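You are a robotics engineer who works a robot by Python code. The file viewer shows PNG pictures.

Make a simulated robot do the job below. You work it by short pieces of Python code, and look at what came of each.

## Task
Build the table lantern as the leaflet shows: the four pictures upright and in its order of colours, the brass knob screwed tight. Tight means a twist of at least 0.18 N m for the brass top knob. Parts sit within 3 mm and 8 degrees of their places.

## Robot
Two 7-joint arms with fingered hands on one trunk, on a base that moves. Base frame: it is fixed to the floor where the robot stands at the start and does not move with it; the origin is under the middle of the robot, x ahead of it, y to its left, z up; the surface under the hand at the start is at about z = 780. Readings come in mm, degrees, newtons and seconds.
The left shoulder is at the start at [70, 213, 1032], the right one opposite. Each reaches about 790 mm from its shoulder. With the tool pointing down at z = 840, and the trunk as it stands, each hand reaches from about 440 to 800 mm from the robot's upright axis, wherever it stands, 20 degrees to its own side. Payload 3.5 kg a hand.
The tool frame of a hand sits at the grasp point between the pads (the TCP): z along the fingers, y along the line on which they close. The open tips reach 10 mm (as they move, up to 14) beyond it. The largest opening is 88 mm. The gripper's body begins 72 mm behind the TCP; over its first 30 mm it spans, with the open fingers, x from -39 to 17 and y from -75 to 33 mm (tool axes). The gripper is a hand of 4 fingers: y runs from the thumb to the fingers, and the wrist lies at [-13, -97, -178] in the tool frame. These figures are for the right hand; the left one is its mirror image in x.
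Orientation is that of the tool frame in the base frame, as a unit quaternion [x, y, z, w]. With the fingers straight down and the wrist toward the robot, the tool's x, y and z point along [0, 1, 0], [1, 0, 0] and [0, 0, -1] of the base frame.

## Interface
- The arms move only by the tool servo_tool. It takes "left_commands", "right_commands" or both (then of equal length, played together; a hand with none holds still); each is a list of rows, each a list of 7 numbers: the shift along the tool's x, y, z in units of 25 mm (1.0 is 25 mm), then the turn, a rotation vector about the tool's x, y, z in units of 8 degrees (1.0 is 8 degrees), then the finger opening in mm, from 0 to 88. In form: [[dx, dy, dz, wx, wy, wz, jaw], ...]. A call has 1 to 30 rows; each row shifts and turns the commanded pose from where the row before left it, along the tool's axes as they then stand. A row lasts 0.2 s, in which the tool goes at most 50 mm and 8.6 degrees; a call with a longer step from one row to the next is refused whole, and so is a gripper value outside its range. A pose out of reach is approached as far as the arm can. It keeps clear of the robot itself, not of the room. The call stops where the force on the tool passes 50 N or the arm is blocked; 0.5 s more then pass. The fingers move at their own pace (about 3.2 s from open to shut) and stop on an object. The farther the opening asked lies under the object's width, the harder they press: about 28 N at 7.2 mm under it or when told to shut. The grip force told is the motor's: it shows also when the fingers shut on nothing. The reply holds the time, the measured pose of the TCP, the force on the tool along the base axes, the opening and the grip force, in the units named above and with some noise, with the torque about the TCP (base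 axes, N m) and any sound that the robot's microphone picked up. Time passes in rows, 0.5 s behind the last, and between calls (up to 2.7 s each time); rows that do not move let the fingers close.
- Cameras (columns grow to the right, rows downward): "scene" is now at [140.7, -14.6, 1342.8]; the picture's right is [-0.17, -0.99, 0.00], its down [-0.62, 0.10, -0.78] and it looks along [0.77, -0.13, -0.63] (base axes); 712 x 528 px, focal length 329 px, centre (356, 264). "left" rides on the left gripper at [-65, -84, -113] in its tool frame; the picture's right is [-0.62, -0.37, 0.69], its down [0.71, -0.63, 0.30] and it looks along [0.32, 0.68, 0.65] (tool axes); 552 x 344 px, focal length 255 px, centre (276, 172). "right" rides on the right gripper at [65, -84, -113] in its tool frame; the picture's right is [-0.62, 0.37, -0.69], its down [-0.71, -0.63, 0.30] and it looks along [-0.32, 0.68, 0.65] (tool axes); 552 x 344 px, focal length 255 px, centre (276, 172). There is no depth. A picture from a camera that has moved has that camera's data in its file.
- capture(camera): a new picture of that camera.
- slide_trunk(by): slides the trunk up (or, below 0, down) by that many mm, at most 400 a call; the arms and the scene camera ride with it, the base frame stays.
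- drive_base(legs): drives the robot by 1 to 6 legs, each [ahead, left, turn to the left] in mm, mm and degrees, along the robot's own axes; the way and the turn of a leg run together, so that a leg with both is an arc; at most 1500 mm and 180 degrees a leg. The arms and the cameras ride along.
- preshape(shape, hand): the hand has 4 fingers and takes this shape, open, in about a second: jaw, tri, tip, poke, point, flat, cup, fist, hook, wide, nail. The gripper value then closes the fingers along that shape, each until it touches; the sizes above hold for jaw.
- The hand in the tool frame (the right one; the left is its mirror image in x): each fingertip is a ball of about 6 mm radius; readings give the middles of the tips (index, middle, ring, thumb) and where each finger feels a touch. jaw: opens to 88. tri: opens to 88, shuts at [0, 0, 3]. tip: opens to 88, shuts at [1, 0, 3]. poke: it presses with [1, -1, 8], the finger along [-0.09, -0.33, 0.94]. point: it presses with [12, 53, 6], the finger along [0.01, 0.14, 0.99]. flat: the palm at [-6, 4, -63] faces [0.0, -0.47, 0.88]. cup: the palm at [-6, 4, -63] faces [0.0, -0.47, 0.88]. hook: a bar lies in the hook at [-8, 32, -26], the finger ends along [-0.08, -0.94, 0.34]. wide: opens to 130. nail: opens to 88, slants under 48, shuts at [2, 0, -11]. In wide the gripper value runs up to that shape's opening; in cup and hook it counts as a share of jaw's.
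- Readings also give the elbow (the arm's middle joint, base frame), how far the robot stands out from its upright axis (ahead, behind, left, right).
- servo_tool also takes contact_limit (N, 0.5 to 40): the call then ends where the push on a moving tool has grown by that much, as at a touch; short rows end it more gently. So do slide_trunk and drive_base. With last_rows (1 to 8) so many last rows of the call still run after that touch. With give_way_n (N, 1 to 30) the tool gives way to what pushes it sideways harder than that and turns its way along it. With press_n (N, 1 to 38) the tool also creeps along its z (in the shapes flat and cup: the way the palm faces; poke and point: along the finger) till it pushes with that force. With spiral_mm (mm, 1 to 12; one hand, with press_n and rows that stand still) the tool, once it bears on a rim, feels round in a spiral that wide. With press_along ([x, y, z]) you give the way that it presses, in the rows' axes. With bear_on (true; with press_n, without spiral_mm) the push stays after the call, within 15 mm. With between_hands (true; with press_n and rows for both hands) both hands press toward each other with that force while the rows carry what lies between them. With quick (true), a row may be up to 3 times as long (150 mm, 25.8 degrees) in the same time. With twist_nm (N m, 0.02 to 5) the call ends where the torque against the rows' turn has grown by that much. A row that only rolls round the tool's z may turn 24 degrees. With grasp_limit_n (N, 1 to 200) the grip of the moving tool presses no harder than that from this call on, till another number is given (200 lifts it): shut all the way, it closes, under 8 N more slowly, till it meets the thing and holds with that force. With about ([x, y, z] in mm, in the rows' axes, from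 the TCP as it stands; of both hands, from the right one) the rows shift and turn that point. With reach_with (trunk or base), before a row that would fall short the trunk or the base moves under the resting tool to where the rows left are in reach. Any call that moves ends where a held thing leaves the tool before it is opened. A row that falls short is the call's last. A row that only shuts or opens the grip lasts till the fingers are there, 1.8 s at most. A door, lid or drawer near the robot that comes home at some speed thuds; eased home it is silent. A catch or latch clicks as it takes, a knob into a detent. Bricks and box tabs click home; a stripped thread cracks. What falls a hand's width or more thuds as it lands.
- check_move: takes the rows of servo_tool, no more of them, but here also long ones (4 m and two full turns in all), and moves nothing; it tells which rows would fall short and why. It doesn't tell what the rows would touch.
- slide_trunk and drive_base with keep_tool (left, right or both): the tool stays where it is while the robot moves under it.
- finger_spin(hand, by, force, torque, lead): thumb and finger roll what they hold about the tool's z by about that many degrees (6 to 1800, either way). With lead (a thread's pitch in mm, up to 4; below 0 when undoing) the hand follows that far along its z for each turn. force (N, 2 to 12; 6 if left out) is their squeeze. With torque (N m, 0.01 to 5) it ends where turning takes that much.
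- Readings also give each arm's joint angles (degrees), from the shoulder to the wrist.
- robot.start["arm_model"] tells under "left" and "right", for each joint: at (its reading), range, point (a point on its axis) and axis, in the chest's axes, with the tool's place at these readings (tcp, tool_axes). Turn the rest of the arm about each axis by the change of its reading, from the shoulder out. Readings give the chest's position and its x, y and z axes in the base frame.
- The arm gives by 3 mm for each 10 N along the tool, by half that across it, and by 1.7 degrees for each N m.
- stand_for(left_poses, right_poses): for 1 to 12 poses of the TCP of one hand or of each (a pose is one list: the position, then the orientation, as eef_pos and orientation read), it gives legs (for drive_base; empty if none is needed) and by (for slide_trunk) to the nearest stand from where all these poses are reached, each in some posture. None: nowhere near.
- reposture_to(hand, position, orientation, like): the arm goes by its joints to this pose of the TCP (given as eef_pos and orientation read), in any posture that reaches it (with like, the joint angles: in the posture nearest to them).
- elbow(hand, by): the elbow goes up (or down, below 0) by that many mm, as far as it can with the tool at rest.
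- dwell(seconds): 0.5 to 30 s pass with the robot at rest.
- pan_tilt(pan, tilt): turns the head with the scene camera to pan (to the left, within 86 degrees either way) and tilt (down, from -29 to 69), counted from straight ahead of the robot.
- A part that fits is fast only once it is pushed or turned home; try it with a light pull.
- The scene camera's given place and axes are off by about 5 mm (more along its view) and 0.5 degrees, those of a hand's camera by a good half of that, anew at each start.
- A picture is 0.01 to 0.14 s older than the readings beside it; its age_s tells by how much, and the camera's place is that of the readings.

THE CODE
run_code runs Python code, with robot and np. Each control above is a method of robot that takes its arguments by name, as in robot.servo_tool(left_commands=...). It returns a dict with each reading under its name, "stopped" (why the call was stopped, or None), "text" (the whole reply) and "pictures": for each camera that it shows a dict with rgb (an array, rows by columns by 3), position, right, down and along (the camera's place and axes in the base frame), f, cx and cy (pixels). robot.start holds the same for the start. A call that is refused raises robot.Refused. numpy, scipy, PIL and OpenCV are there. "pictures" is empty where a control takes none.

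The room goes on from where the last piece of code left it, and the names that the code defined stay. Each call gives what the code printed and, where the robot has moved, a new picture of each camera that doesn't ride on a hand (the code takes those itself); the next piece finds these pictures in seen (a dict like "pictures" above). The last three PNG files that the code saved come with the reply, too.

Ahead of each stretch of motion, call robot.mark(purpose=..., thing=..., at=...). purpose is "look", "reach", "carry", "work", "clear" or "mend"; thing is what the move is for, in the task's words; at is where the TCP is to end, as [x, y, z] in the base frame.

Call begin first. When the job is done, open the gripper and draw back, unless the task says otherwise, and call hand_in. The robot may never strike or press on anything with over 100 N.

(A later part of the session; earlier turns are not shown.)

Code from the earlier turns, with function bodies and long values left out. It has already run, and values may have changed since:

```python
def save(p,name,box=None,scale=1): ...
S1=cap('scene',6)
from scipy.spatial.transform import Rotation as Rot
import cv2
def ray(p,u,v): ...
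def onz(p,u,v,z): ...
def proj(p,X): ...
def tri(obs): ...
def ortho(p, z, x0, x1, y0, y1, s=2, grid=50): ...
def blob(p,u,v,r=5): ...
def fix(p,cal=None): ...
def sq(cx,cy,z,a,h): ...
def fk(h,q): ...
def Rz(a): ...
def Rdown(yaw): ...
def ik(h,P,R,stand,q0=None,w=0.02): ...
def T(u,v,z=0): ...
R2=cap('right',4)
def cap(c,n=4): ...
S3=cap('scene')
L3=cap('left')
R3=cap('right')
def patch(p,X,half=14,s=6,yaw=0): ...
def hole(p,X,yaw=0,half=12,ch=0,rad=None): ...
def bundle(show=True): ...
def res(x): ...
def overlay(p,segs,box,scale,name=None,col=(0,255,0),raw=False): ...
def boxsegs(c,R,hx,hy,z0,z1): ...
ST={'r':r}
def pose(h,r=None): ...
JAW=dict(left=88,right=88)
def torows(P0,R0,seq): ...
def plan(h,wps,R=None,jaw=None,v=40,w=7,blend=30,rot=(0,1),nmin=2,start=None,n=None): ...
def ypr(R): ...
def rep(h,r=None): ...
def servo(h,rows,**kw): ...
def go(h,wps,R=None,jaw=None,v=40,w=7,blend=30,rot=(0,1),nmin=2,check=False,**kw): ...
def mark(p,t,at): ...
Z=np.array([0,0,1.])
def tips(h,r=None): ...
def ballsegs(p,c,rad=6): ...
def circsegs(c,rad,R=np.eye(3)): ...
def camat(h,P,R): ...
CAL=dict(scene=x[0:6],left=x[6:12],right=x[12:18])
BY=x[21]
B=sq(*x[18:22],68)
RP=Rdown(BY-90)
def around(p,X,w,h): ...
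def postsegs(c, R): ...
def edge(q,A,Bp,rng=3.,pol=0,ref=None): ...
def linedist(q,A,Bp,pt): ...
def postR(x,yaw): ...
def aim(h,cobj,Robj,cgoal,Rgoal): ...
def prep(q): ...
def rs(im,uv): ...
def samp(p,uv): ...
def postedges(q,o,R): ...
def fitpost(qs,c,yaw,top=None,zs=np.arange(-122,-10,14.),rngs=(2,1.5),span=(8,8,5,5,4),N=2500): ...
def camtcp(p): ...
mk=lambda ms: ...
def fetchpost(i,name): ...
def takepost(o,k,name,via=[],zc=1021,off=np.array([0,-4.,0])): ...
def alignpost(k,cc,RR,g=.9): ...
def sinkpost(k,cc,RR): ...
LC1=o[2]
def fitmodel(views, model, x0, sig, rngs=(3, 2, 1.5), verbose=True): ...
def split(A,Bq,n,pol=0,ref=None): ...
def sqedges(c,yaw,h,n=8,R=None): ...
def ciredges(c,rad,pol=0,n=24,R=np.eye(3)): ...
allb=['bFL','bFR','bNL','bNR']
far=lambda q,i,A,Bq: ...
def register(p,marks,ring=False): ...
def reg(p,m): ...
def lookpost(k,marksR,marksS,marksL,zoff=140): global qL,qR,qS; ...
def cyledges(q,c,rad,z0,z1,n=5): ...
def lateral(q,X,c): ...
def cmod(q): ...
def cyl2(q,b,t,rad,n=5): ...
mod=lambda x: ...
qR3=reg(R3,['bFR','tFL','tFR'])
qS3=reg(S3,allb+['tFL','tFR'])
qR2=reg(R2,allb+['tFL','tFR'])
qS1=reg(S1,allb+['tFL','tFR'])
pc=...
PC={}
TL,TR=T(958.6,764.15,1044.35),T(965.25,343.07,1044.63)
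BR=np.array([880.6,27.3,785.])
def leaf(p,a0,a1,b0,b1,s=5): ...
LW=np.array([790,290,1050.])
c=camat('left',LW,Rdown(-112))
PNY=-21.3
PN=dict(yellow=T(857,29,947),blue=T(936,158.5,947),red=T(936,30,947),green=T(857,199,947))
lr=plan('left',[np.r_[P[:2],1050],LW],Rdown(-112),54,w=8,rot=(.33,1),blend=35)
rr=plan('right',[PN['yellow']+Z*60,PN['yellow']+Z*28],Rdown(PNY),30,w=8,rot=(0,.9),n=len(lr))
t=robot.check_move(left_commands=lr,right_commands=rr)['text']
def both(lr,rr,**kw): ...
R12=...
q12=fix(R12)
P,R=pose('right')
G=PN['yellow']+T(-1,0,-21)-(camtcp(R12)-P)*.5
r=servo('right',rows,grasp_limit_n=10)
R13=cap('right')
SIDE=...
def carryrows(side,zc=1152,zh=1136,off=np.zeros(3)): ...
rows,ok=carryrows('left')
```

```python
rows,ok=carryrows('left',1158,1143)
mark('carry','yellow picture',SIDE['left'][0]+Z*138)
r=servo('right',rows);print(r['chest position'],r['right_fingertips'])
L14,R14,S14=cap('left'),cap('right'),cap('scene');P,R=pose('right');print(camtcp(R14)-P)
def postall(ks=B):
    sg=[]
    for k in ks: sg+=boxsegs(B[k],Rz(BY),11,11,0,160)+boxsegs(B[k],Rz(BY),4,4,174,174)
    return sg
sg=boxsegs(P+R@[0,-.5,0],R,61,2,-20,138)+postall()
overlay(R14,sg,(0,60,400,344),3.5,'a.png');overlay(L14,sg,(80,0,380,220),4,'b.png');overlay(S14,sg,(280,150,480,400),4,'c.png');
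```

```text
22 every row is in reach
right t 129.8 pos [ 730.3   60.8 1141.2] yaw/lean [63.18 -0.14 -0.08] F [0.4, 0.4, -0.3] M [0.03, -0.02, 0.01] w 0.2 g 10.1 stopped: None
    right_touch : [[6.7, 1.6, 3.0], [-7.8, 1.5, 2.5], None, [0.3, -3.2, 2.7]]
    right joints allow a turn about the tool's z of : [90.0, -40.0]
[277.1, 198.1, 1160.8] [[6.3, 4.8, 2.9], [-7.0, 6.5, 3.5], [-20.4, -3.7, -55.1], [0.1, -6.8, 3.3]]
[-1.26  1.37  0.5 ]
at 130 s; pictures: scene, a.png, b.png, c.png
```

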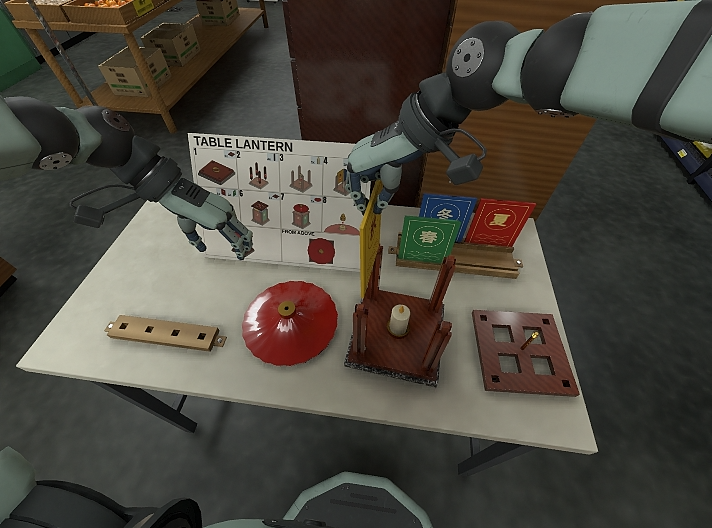

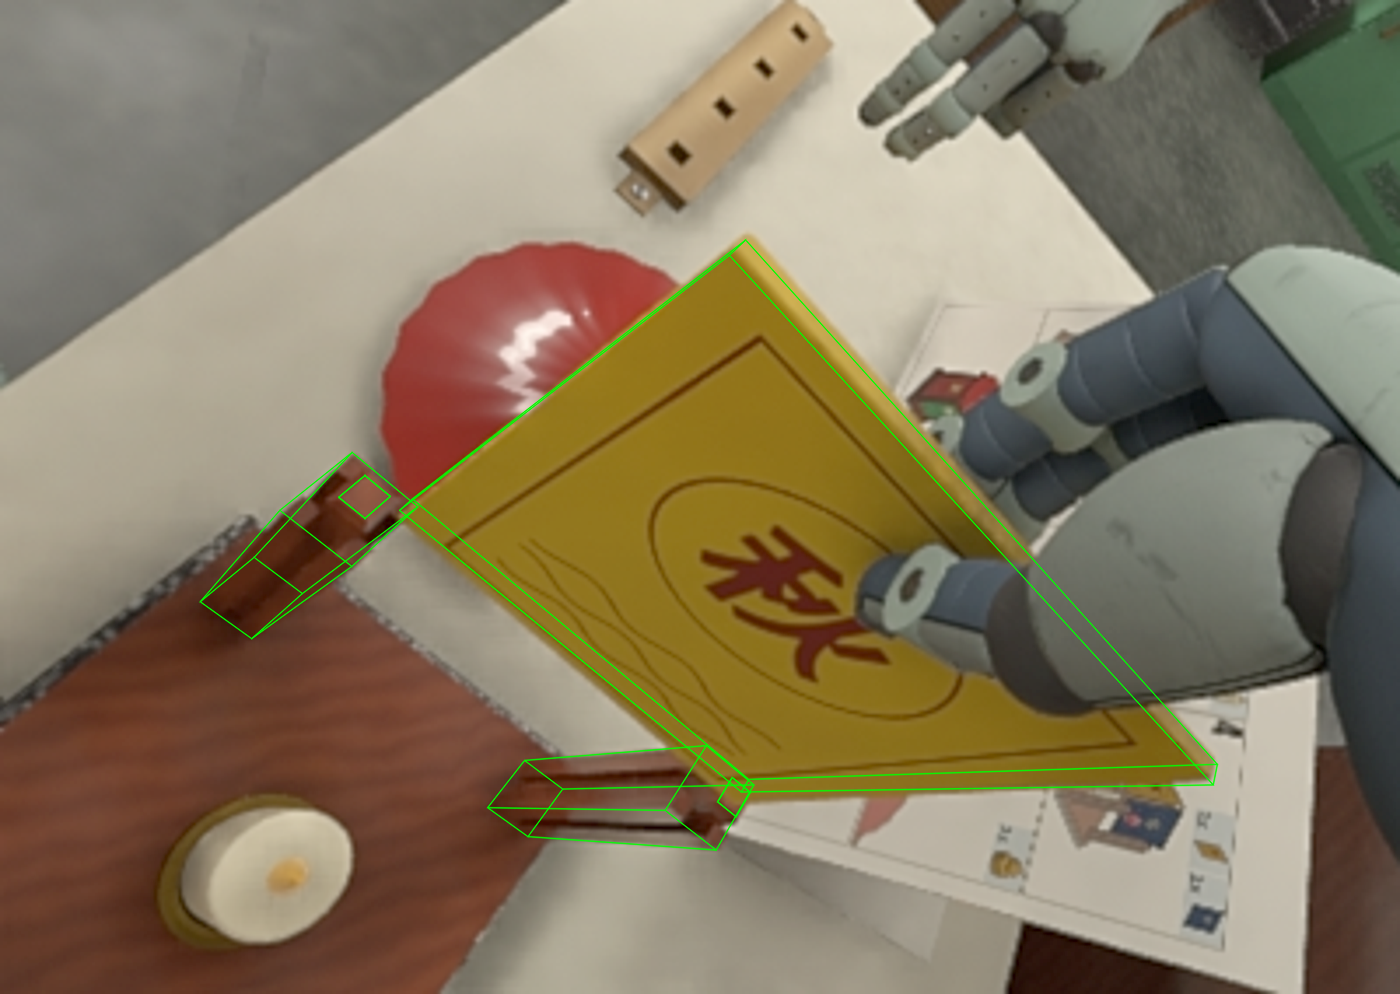

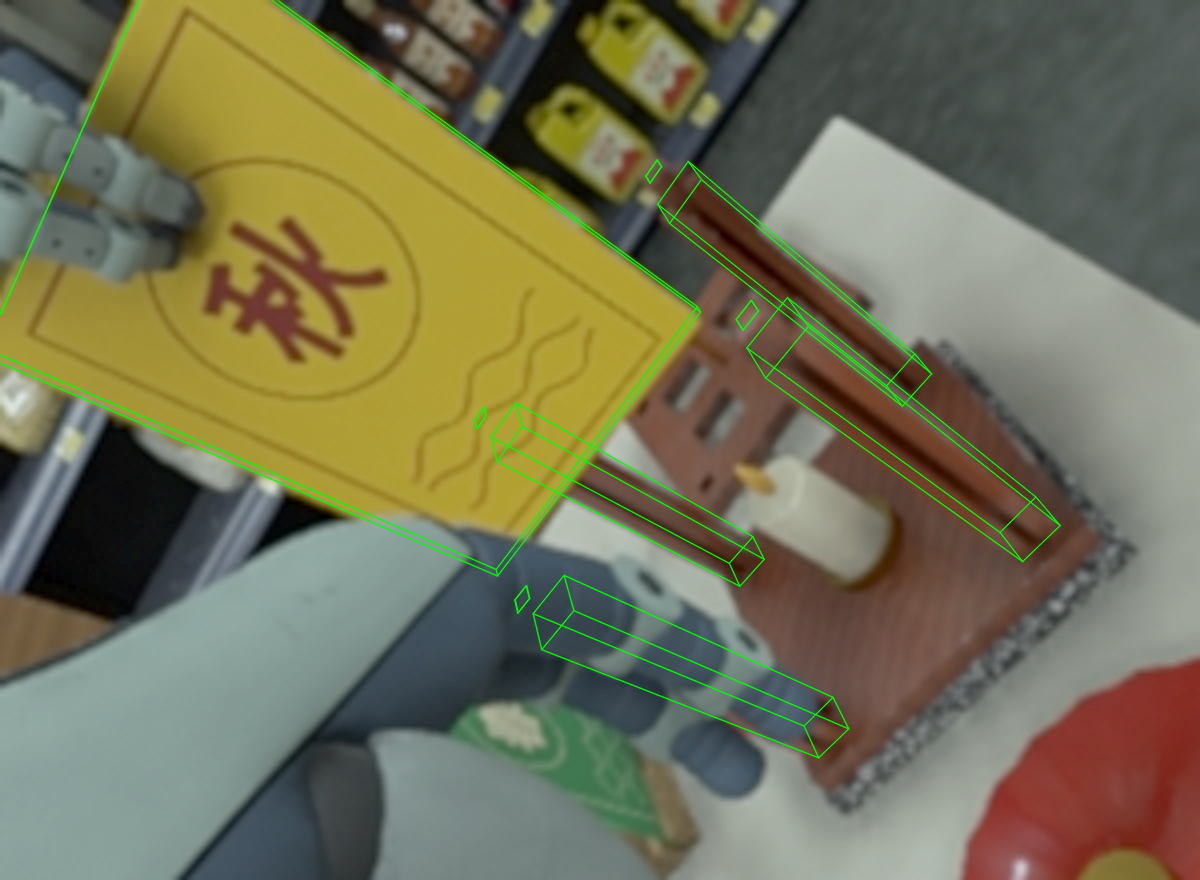

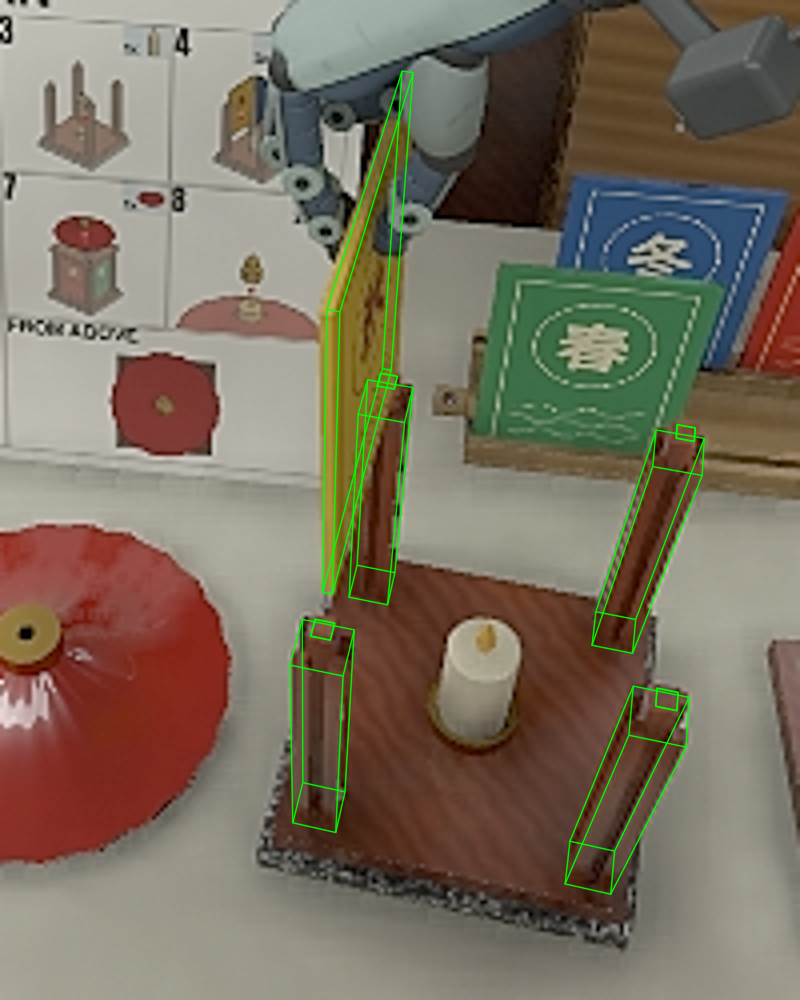

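```python
def boxsil(q,c,R,h,step=16,skip=None):
    cl=R.T@(q['position']-c);E=[];h=np.array(h,float)
    for ax in range(3):
        i,j=[k for k in range(3) if k!=ax]
        if h[ax]<3.5: continue
        for si in (1,-1):
            for sj in (1,-1):
                fi=si*cl[i]>h[i];fj=sj*cl[j]>h[j]
                if fi!=fj:
                    a=np.zeros(3);a[i]=si;a[j]=sj;b=a.copy();a[ax]=-1;b[ax]=1
                    n=max(1,int(2*h[ax]/step));t=np.linspace(.03,.97,n+1)
                    E+=[(a+(b-a)*t[m],a+(b-a)*t[m+1]) for m in range(n)]
    return E
def regposts(p,ks,extra=[],z0=-150,z1=-5):
    c=p['cam'];q=fix(prep(p));E=list(extra)
    for k in ks:
        for e,pol,ref in postedges(q,B[k],RP):
            E+=split(B[k]+RP@np.r_[e,z0],B[k]+RP@np.r_[e,z1],max(1,int((z1-z0)/22)),pol,ref)
    d=fitmodel([(lambda d:fix(p,{c:CAL[c]+d}),None)],lambda d:E,np.zeros(6),[1,1,1,.1,.1,.1],rngs=(2.5,2,1.5),verbose=False);print(' regposts',c,d)
    return fix(p,{c:CAL[c]+d})
PD=np.array([61,2,79.])
def fitpanel(qs,c0,R0_,free=False,rngs=(5,3,2,1.5)):
    EL=[boxsil(q,c0,R0_,PD) for q in qs];own=np.concatenate([[j]*len(e) for j,e in enumerate(EL)]);EE=sum(EL,[])
    def st(x): return c0+x[:3],R0_@Rot.from_rotvec(np.radians(x[3:6])).as_matrix(),PD+x[6:9]
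    def mod(x):
        c,R,h=st(x);return [(c+R@(a*h),c+R@(b*h),0,None) for a,b in EE]
    x=fitmodel([(q,(lambda j:lambda q_,i,A,Bq:own[i]==j)(j)) for j,q in enumerate(qs)],mod,np.zeros(9),[4,4,4,3,3,4]+([1,.5,2] if free else [.01]*3),rngs=rngs)
    return st(x)
def panelrep(side,c,R,h,qs):
    m,yw=SIDE[side];Rg=Rdown(yw)
    for s_ in (1,-1): print(' corner (along, across, z)',(Rg.T@(c+R@[s_*h[0],0,h[2]]-m)-[s_*h[0],0,0])*[1,1,-1])
    print(' top mid',Rg.T@(c-R[:,2]*h[2]-m)*[1,1,-1],'rot err',np.degrees(Rot.from_matrix(Rg.T@R).as_rotvec()))
    sg=boxsegs(c,R,h[0],h[1],-h[2],h[2])+postall()
    for q in qs:
        if q['cam']=='right': overlay(q,sg,(0,60,400,344),3.2,'a.png',raw=True)
        if q['cam']=='left': overlay(q,sg,(80,0,380,220),3.5,'b.png',raw=True)
        if q['cam']=='scene': overlay(q,sg,(320,160,500,400),4,'c.png',raw=True)
qR=regposts(R14,['NL','FL']);qL=regposts(L14,['NL','NR']);qS=regposts(S14,['NL','NR','FR'])
pc_,pR,ph=fitpanel([qR,qL,qS],P+R@[0,-1.5,59],R,True);panelrep('left',pc_,pR,ph,[qR,qL,qS])
```

```text
regposts right [-0.64 -0.1  -0.58 -0.01 -0.02 -0.01]
 regposts left [ 0.31 -1.06 -0.07 -0.01 -0.01 -0.34]
 regposts scene [-0.14  0.03 -0.02 -0.    0.05  0.16]
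 fit [-0.42  0.49 -1.29  1.28 -0.6   1.05  0.09  0.08  0.56] n 84 med px 0.13 sd [0.18 0.08 0.2  0.1  0.1  0.13 0.17 0.17 0.22]
 corner (along, across, z) [ -1.05  -1.41 186.51]
 corner (along, across, z) [ -1.01  -3.9  187.65]
 top mid [  0.37   1.31 346.15] rot err [ 1.42 -0.52  1.18]
at 130 s; pictures: a.png, b.png, c.png
```

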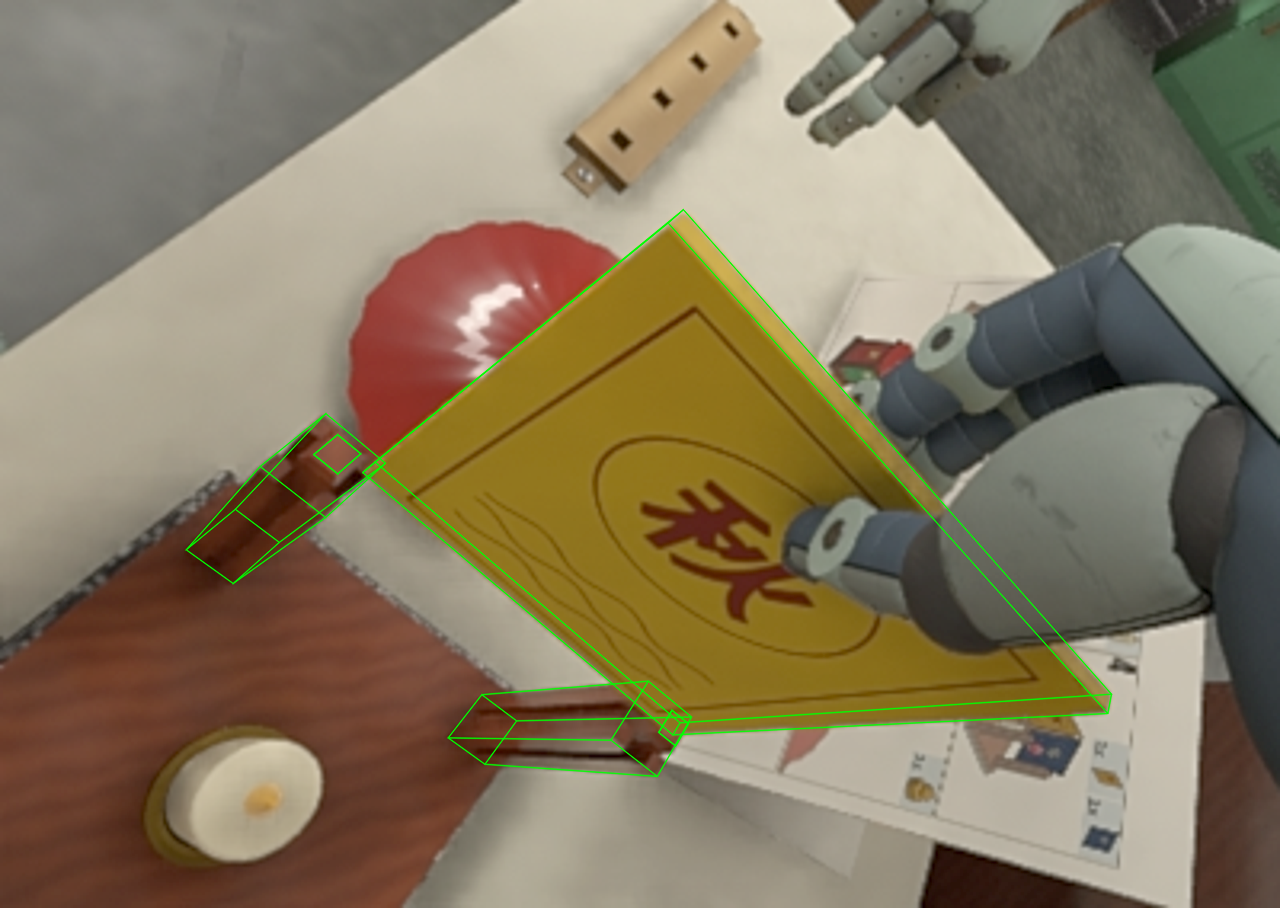

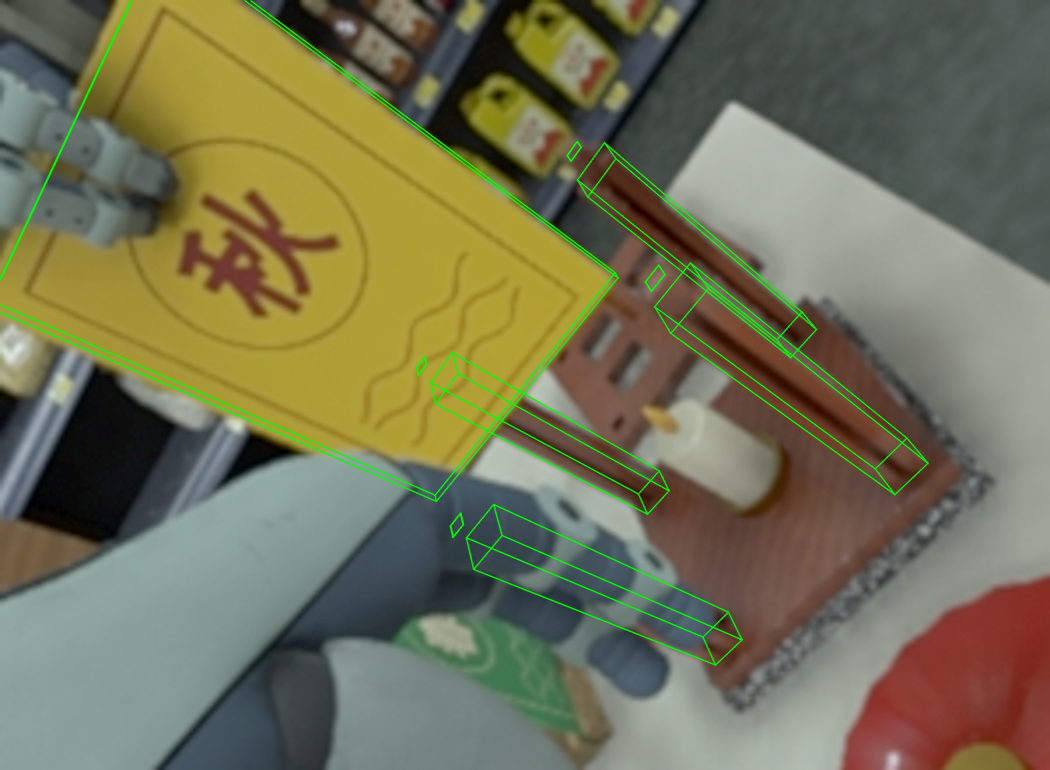

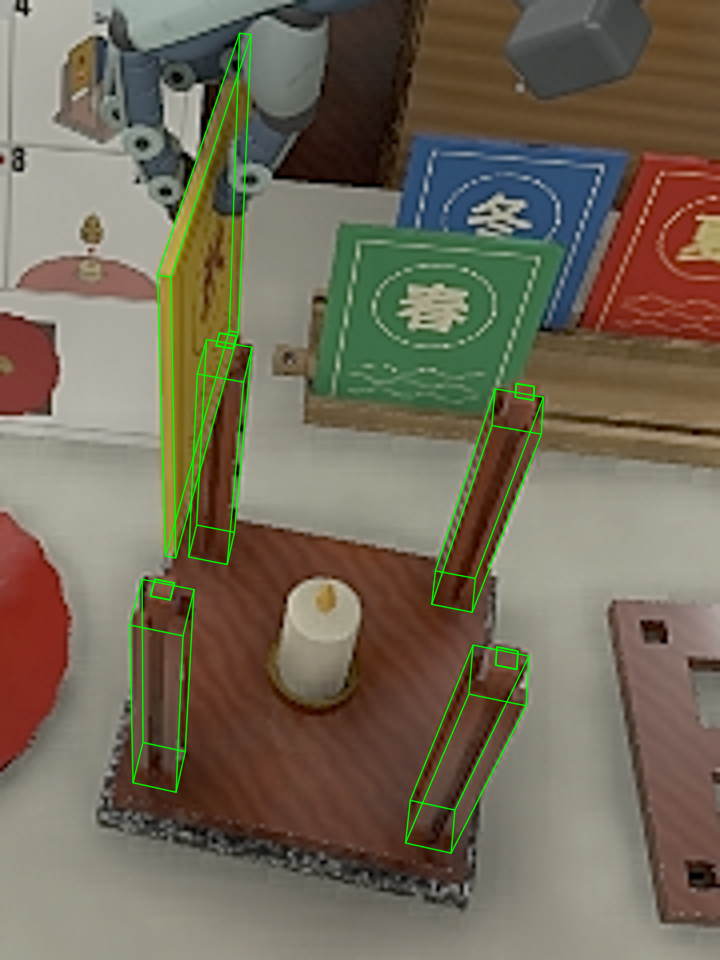

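```python
PD=np.array([61,2,79.5])
def enter(side,c,Rp,zb=164):
    m,yw=SIDE[side];P,R=pose('right');bot=c+Rp[:,2]*PD[2];z0=bot[2]-m[2]
    Pg,Rg=aim('right',bot,Rp,m,Rdown(yw))
    Rm=R@Rot.from_rotvec(Rot.from_matrix(R.T@Rg).as_rotvec()*.5).as_matrix()
    z1=max(178,z0-6)
    seq=[((P+Pg+Z*z1)/2,Rm,0),(Pg+Z*z1,Rg,0)]+[(Pg+Z*z,Rg,0) for z in np.linspace(z1,zb,5)[1:]]
    INH['c'],INH['R']=R.T@(c-P),R.T@Rp
    return servo('right',torows(P,R,seq),contact_limit=3)
INH={}
def lookpanel(side,kR,kL,kS):
    Lx,Rx,Sx=cap('left'),cap('right'),cap('scene');P,R=pose('right')
    qs=[regposts(p,*k) for p,k in [(Rx,kR),(Lx,kL),(Sx,kS)] if k]
    c,Rp,h=fitpanel(qs,P+R@INH['c'],R@INH['R']);panelrep(side,c,Rp,h,qs);return c,Rp
r=enter('left',pc_,pR)
KK=[(['NL','FL'],),(['NL','NR'],),(['NL','NR','FR'],)]
pc_,pR=lookpanel('left',*KK)
```

```text
right t 131.5 pos [ 729.8   61.1 1119.4] yaw/lean [64.23  0.06  1.28] F [0.0, 0.5, -0.5] M [0.01, -0.05, 0.01] w 0.2 g 9.7 stopped: None
    right_touch : [[7.2, 1.7, 2.6], [-7.7, 2.2, 3.9], None, [0.8, -2.6, 3.4]]
    right joints allow a turn about the tool's z of : [100.0, -40.0]
 regposts right [-2.67 -0.09 -0.35 -0.    0.01 -0.05]
 regposts left [-0.16  0.1   0.13 -0.12 -0.04 -0.26]
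 regposts scene [-0.59  0.25 -0.19 -0.02  0.06  0.13]
 fit [-0.03 -0.92 -1.84  0.23 -0.09  0.31 -0.    0.    0.  ] n 84 med px 0.19 sd [0.1  0.08 0.19 0.06 0.14 0.09 0.01 0.01 0.01]
 corner (along, across, z) [  0.05  -0.11 163.27]
 corner (along, across, z) [  0.05  -1.02 163.67]
 top mid [  0.56   0.37 322.47] rot err [ 0.34 -0.18  0.43]
at 132 s; pictures: scene, a.png, b.png, c.png
```

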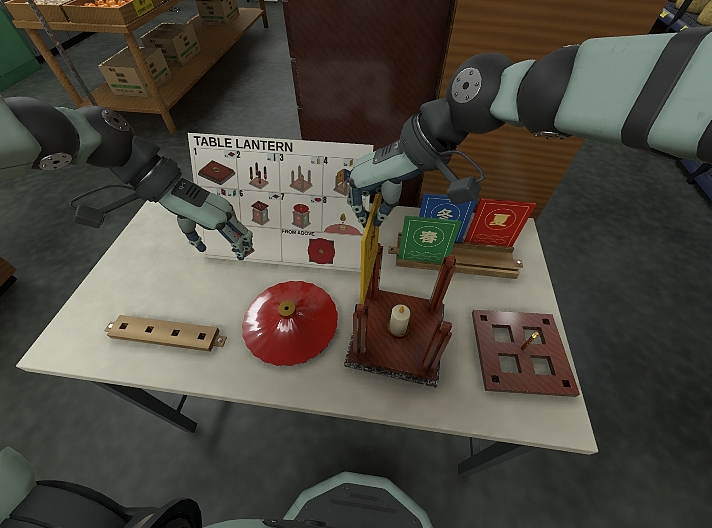

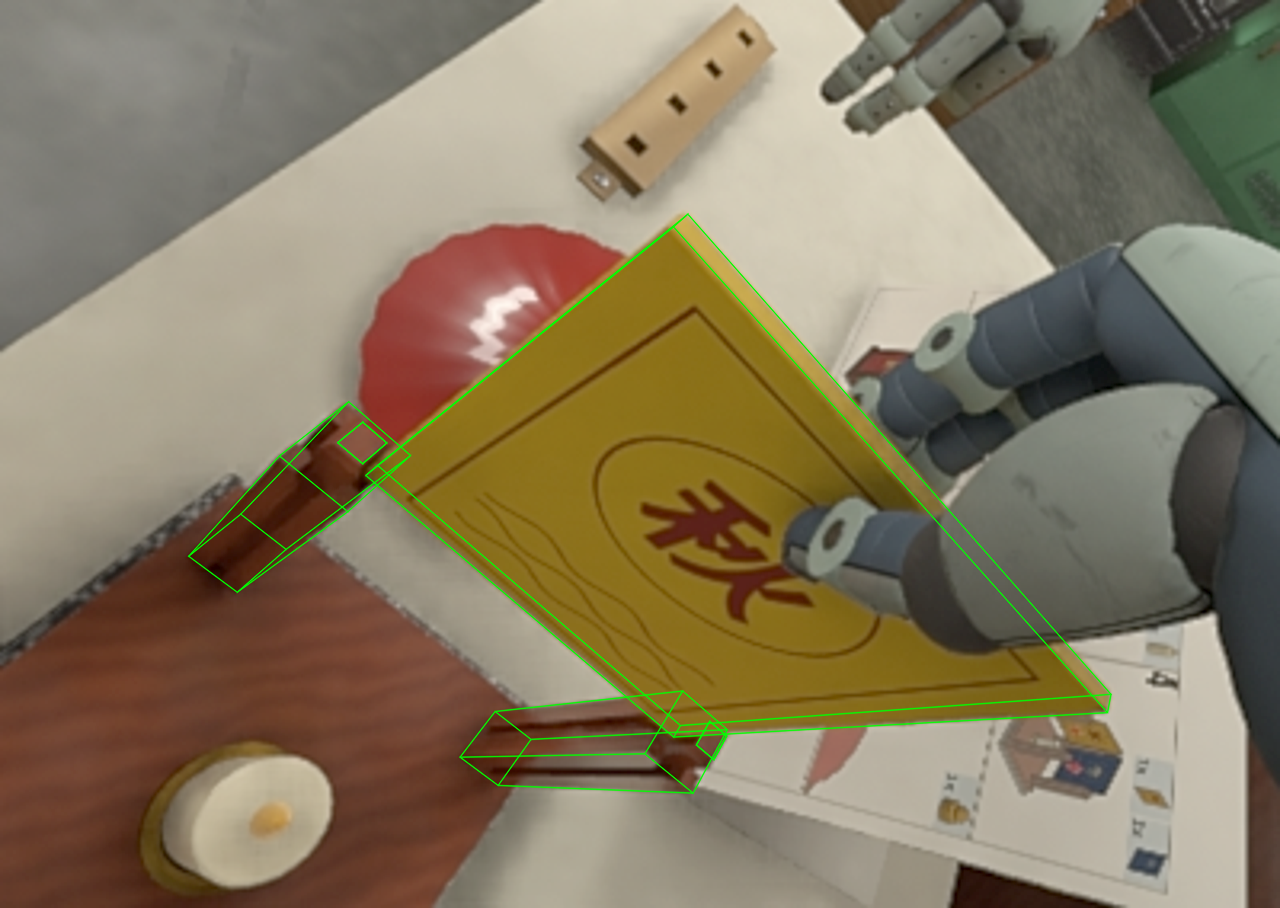

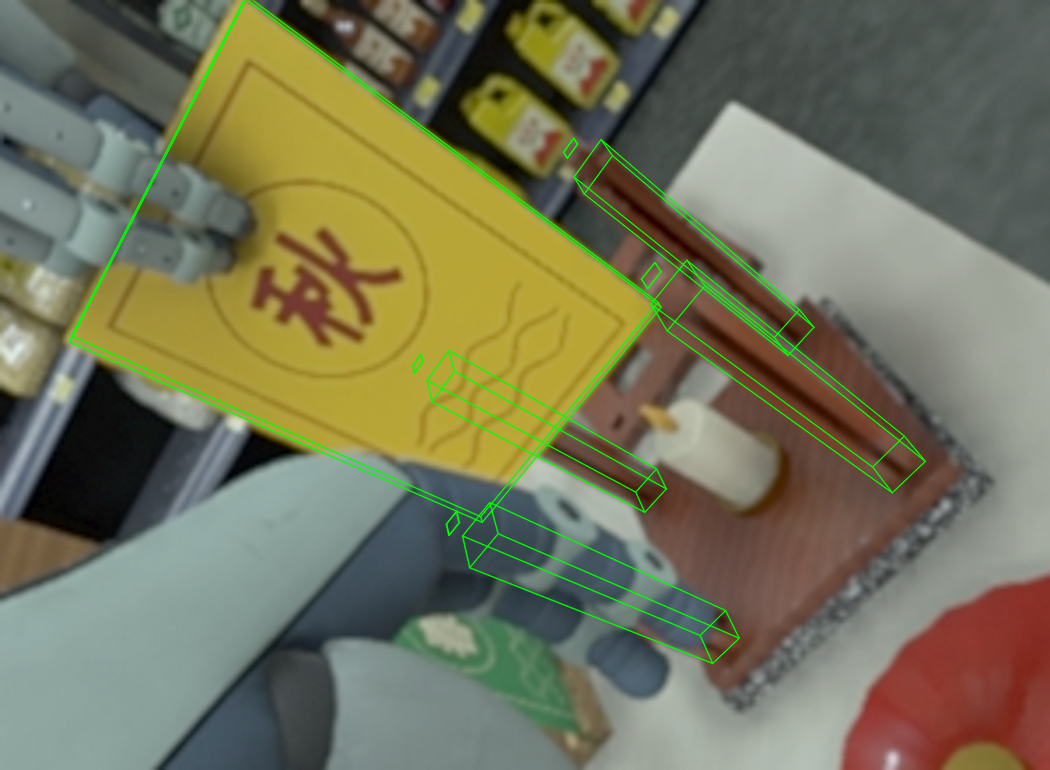

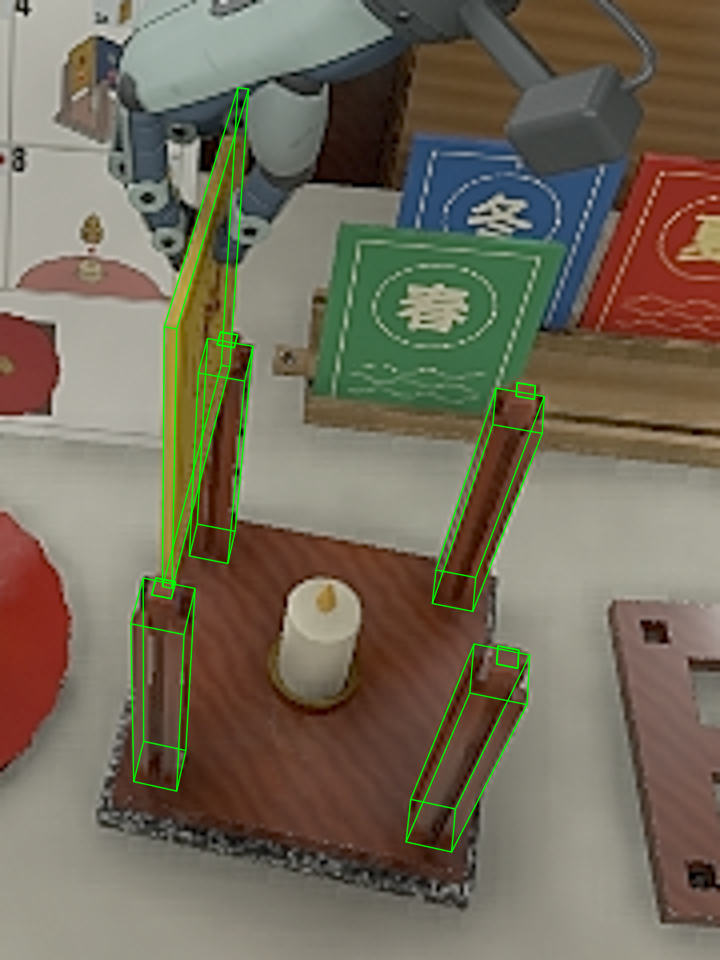

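```python
def slide(side,c,Rp,lim=5):
    m,yw=SIDE[side];P,R=pose('right');bot=c+Rp[:,2]*PD[2];top=c-Rp[:,2]*(PD[2]-20)
    INH['c'],INH['R']=R.T@(c-P),R.T@Rp
    d0=(m-bot)*[1,1,0];d1=(m-top)*[1,1,0];D=bot[2]-m[2]
    zs=np.r_[2,np.arange(6,D-3,6.5),D-1,D+2,D+5,D+7]
    return servo('right',torows(P,R,[(P+d0+(d1-d0)*min(1,z/D)-Z*z,R,0) for z in zs]),contact_limit=lim)
r=slide('left',pc_,pR)
Lx,Rx,Sx=cap('left'),cap('right'),cap('scene')
def seated(side): 
    m,yw=SIDE[side];return boxsegs(m,Rdown(yw),61,2,-159,0)
overlay(Rx,seated('left'),(0,0,552,344),2.3,'a.png');overlay(Lx,seated('left'),(180,20,380,220),5,'b.png');save(Sx,'c.png',(320,200,500,400),4)
```

```text
right t 139.4 pos [730.1  60.2 953.8] yaw/lean [64.23  0.28  1.23] F [0.3, 0.5, 1.5] M [0.0, -0.04, 0.02] w 0.4 g 10.1 stopped: stopped in row 29 (right hand): the force on the tool changed by as much as was asked; the commanded pose now lies on the row's line, as far along as the tool got
    right_touch : [[6.8, 1.8, 3.3], [-7.0, 2.3, 3.3], None, [0.3, -2.2, 3.5]]
    right joints allow a turn about the tool's z of : [70.0, -120.0]
    stopped in row 29 (right hand) : the force on the tool changed by as much as was asked; the commanded pose now lies on the row's line, as far along as the tool got
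at 139 s; pictures: scene, a.png, b.png, c.png
```

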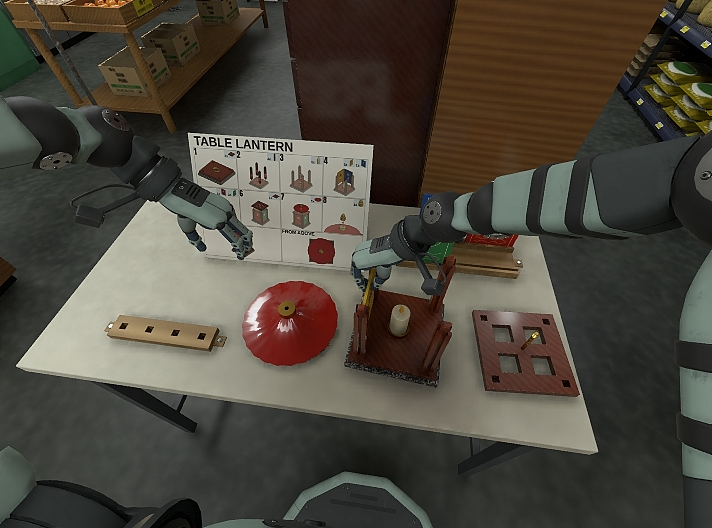

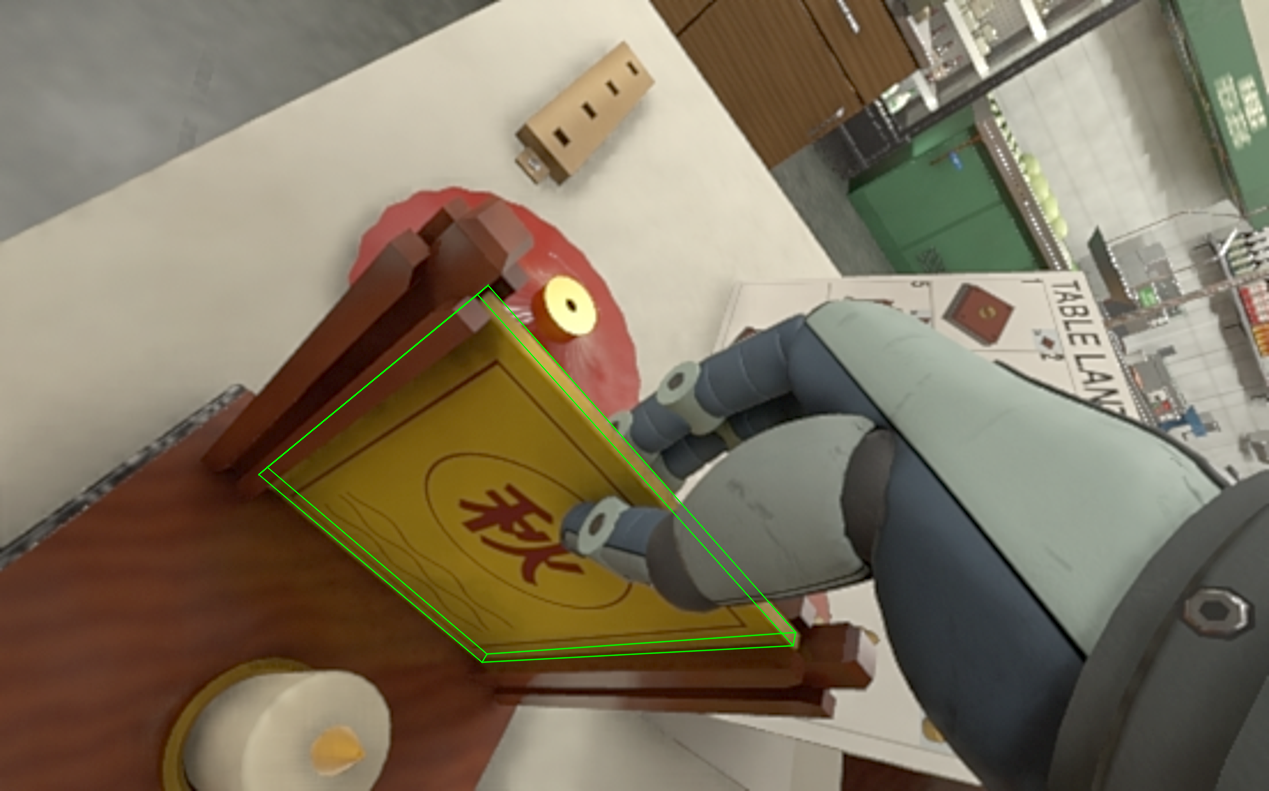

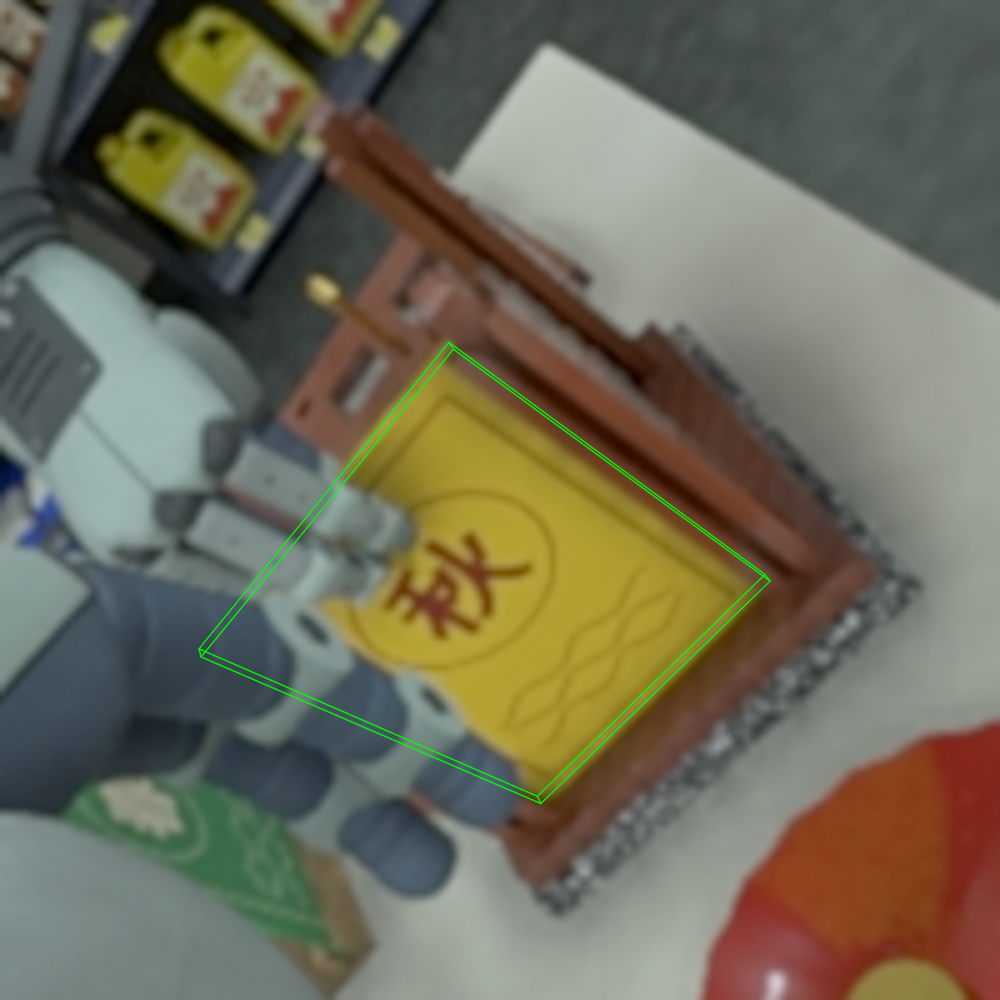

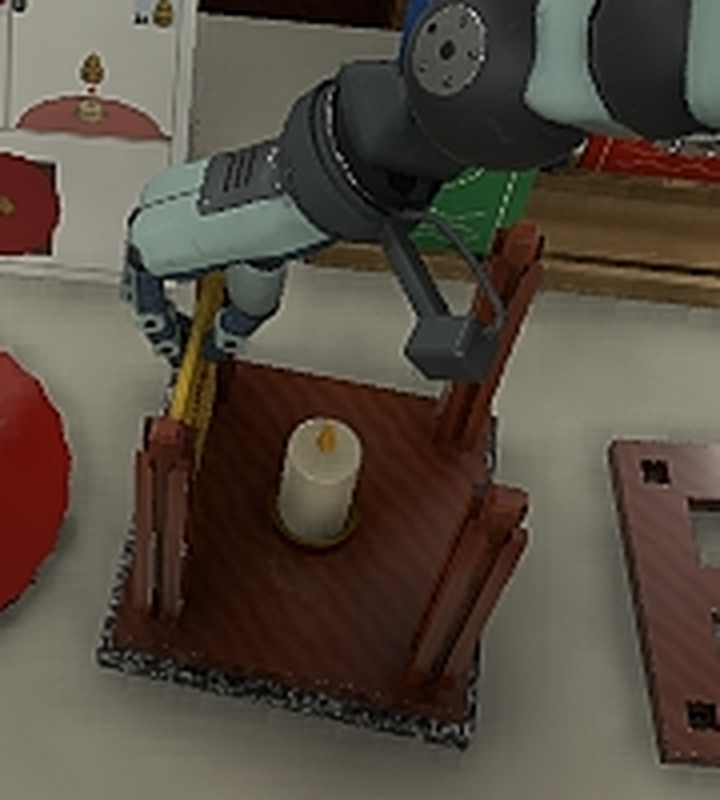

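```python
def fetchpanel(prev,name):
    P,R=pose('right');mark('clear',prev+' picture',P+Z*70)
    servo('right',[[0,0,0,0,0,0,26]])
    P,R=pose('right');c=PN[name]+T(-1,0,0);mark('reach',name+' picture',c-Z*21)
    W=[np.r_[P[:2],1040],c+Z*85,c+Z*25]
    t=robot.check_move(right_commands=plan('right',W+[c-Z*21],Rdown(PNY),26,w=8,rot=(.15,.8)))['text'].split('\n')[0];print(t)
    if 'every row' not in t: return
    go('right',W,Rdown(PNY),26,w=8,rot=(.15,.92),blend=25)
    Rx=cap('right');q=fix(Rx);P,R=pose('right');print(camtcp(Rx)-P)
    sg=boxsegs(c,Rz(PNY),2,61,-159,0)
    overlay(Rx,sg,(0,0,552,344),2.5,'a.png');return Rx
R15=fetchpanel('yellow','blue')
```

```text
right t 140.9 pos [730.   60.  953.3] yaw/lean [64.23  0.03  1.17] F [0.9, -0.3, 1.2] M [0.01, -0.01, -0.04] w 23.9 g 0.1 stopped: None
    left_mean force : [-0.04, 0.23, -0.07]
    right_mean force : [0.3, -0.08, 0.73]
    right joints allow a turn about the tool's z of : [70.0, -120.0]
every row is in reach
right t 144.7 pos [ 932.8 -188.6  971.7] yaw/lean [-21.19  -0.19  -0.13] F [-0.2, -0.7, 0.9] M [0.02, 0.02, 0.02] w 24.6 g 0.0 stopped: None
    right joints allow a turn about the tool's z of : [10.0, -10.0]
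[-0.15  1.98  0.13]
at 145 s; pictures: scene, a.png
```

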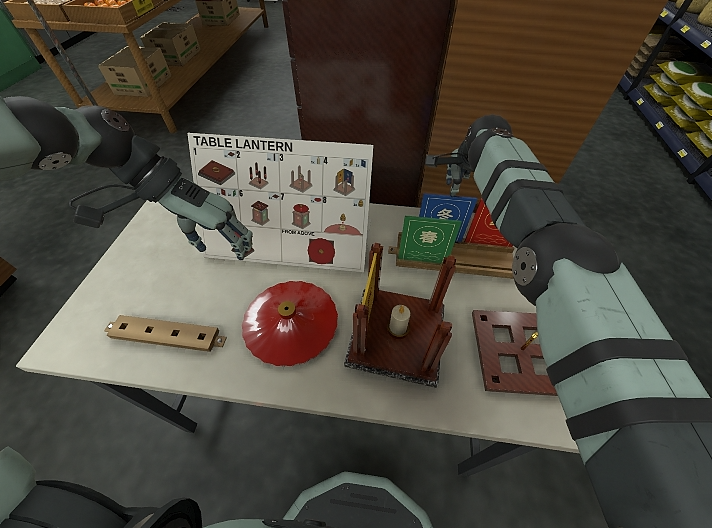

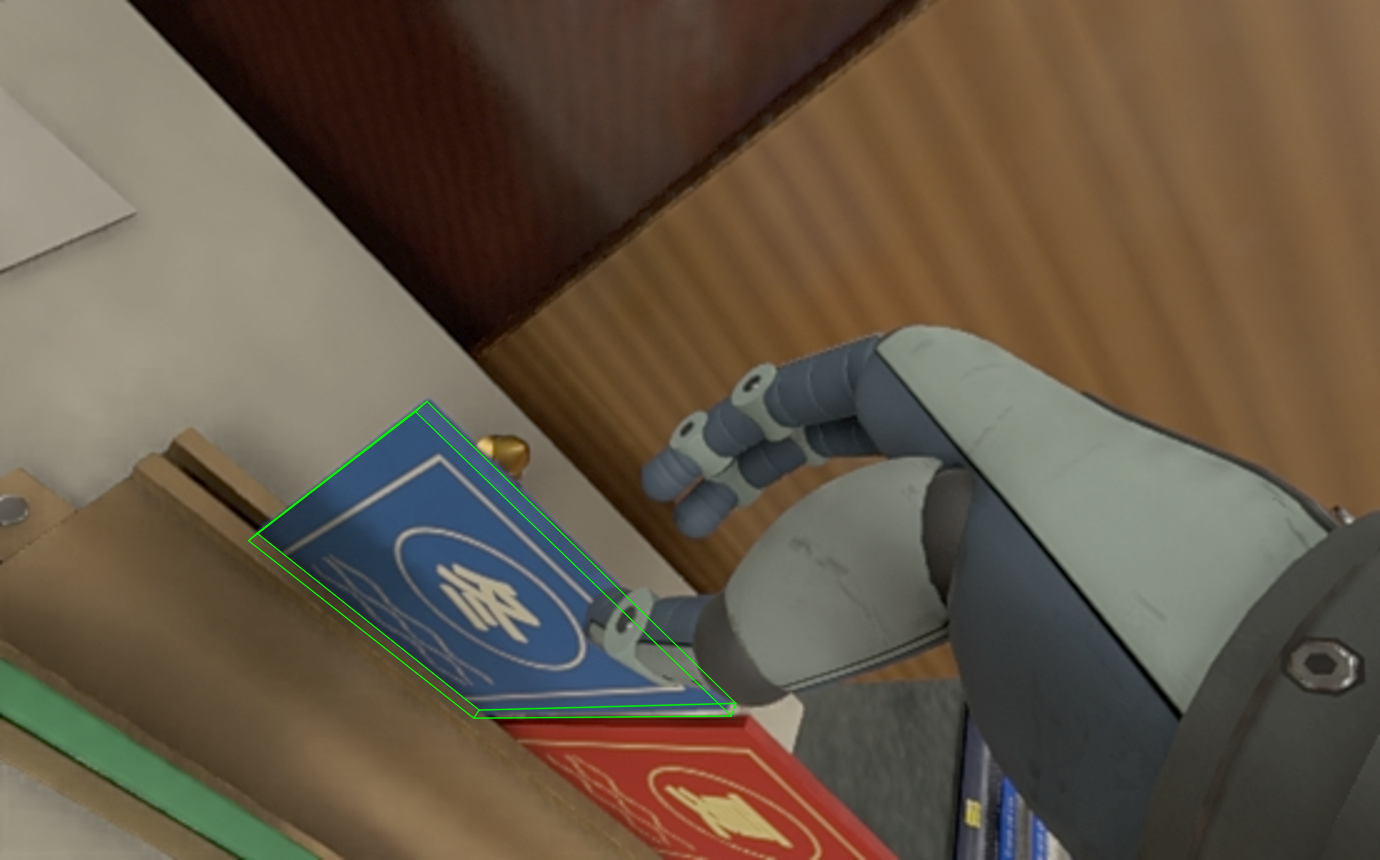

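```python
def takepanel(name,side,Rx):
    P,R=pose('right');G=PN[name]+T(-1,0,-21)-(camtcp(Rx)-P)*.5
    r=servo('right',plan('right',[G+Z*30,G],Rdown(PNY),20,v=20,blend=10)+[[0]*7]*2,grasp_limit_n=10)
    if r['stopped'] or r.get('right_touch') is None or r['right_touch'][3] is None: return
    rows,ok=carryrows(side,1156,1140,np.array([0,-1.5,0]))
    if not ok: return
    mark('carry',name+' picture',SIDE[side][0]+Z*139)
    servo('right',rows);INH['c'],INH['R']=np.array([0,-1.5,60]),np.eye(3);return True
if takepanel('blue','far',R15):
    KK=[(['FR','FL'],),(['NL','NR'],),(['NL','NR','FR'],)]
    pc_,pR=lookpanel('far',*KK)
```

```text
right t 147.8 pos [ 928.9 -186.4  926. ] yaw/lean [-21.19  -0.16   0.44] F [1.1, 0.7, 0.2] M [-0.03, -0.02, -0.02] w 2.7 g 9.8 stopped: None
    left_mean force : [-0.07, 0.12, 0.26]
    right_mean force : [0.06, -0.18, -0.13]
    right_touch : [[7.0, 1.8, 3.0], [-7.7, 3.0, 3.3], None, [0.5, -3.8, 1.4]]
    right joints allow a turn about the tool's z of : [10.0, -10.0]
17 right hand would fall short: row 9 (row 9: the arm is stretched; short by 19.0 mm and 0.0 degrees; another posture of the arm reaches the last pose; with reach_with the robot looks for a place from which the rows are in reach)
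at 148 s; pictures: scene
```

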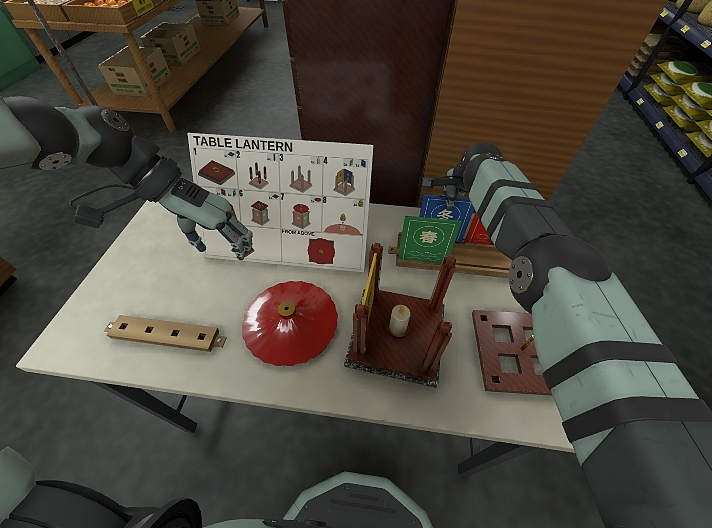

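```python
def carryrows(side,zc=1152,zh=1136,off=np.zeros(3)):
    P,R=pose('right');c,yw=SIDE[side];c=c-Rdown(yw)@off
    back=T(-42,0,0) if (Rz(21)@P)[0]>900 else np.zeros(3)
    up=[(P+Z*z,R,0) for z in (3,9,18,30)]
    rows=torows(P,R,up)+plan('right',[np.r_[P[:2],zc]+back,np.r_[c[:2],zc],np.r_[c[:2],zh]],Rdown(yw),0,w=8,rot=(.3,.95),start=up[-1][:2],blend=50)
    t=robot.check_move(right_commands=rows)['text'].split('\n')[0];print(len(rows),t)
    return rows,'every row' in t
rows,ok=carryrows('far',1156,1140,np.array([0,-1.5,0]))
if ok:
    mark('carry','blue picture',SIDE['far'][0]+Z*139)
    servo('right',rows);INH['c'],INH['R']=np.array([0,-1.5,60]),np.eye(3)
    KK=[(['FR','FL'],),(['NL','NR'],),(['NL','NR','FR'],)]
    pc_,pR=lookpanel('far',*KK)
```

```text
16 every row is in reach
right t 151.5 pos [ 757.7  -30.5 1139.9] yaw/lean [-26.66  -0.07  -0.32] F [-0.5, -0.7, -1.0] M [-0.01, -0.01, 0.03] w 2.7 g 9.9 stopped: None
    right_touch : [[6.6, 1.8, 2.6], [-7.6, 2.4, 3.1], None, [0.3, -3.5, 2.3]]
    right joints allow a turn about the tool's z of : [20.0, -120.0]
 regposts right [-0.03  0.44 -0.21  0.01 -0.01  0.03]
 regposts left [ 0.34 -0.72 -0.1  -0.43 -0.01 -0.25]
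 regposts scene [-0.34  0.23 -0.18 -0.03  0.04  0.27]
 fit [-0.71 -0.43  0.86  0.16 -0.07 -0.26  0.   -0.   -0.  ] n 89 med px 0.2 sd [0.15 0.12 0.29 0.09 0.09 0.17 0.01 0.01 0.01]
 corner (along, across, z) [ -2.11  -3.77 186.56]
 corner (along, across, z) [ -2.11  -3.15 187.38]
 top mid [ -1.05  -3.24 345.96] rot err [ 0.08 -0.38 -0.29]
at 151 s; pictures: scene, a.png, b.png, c.png
```

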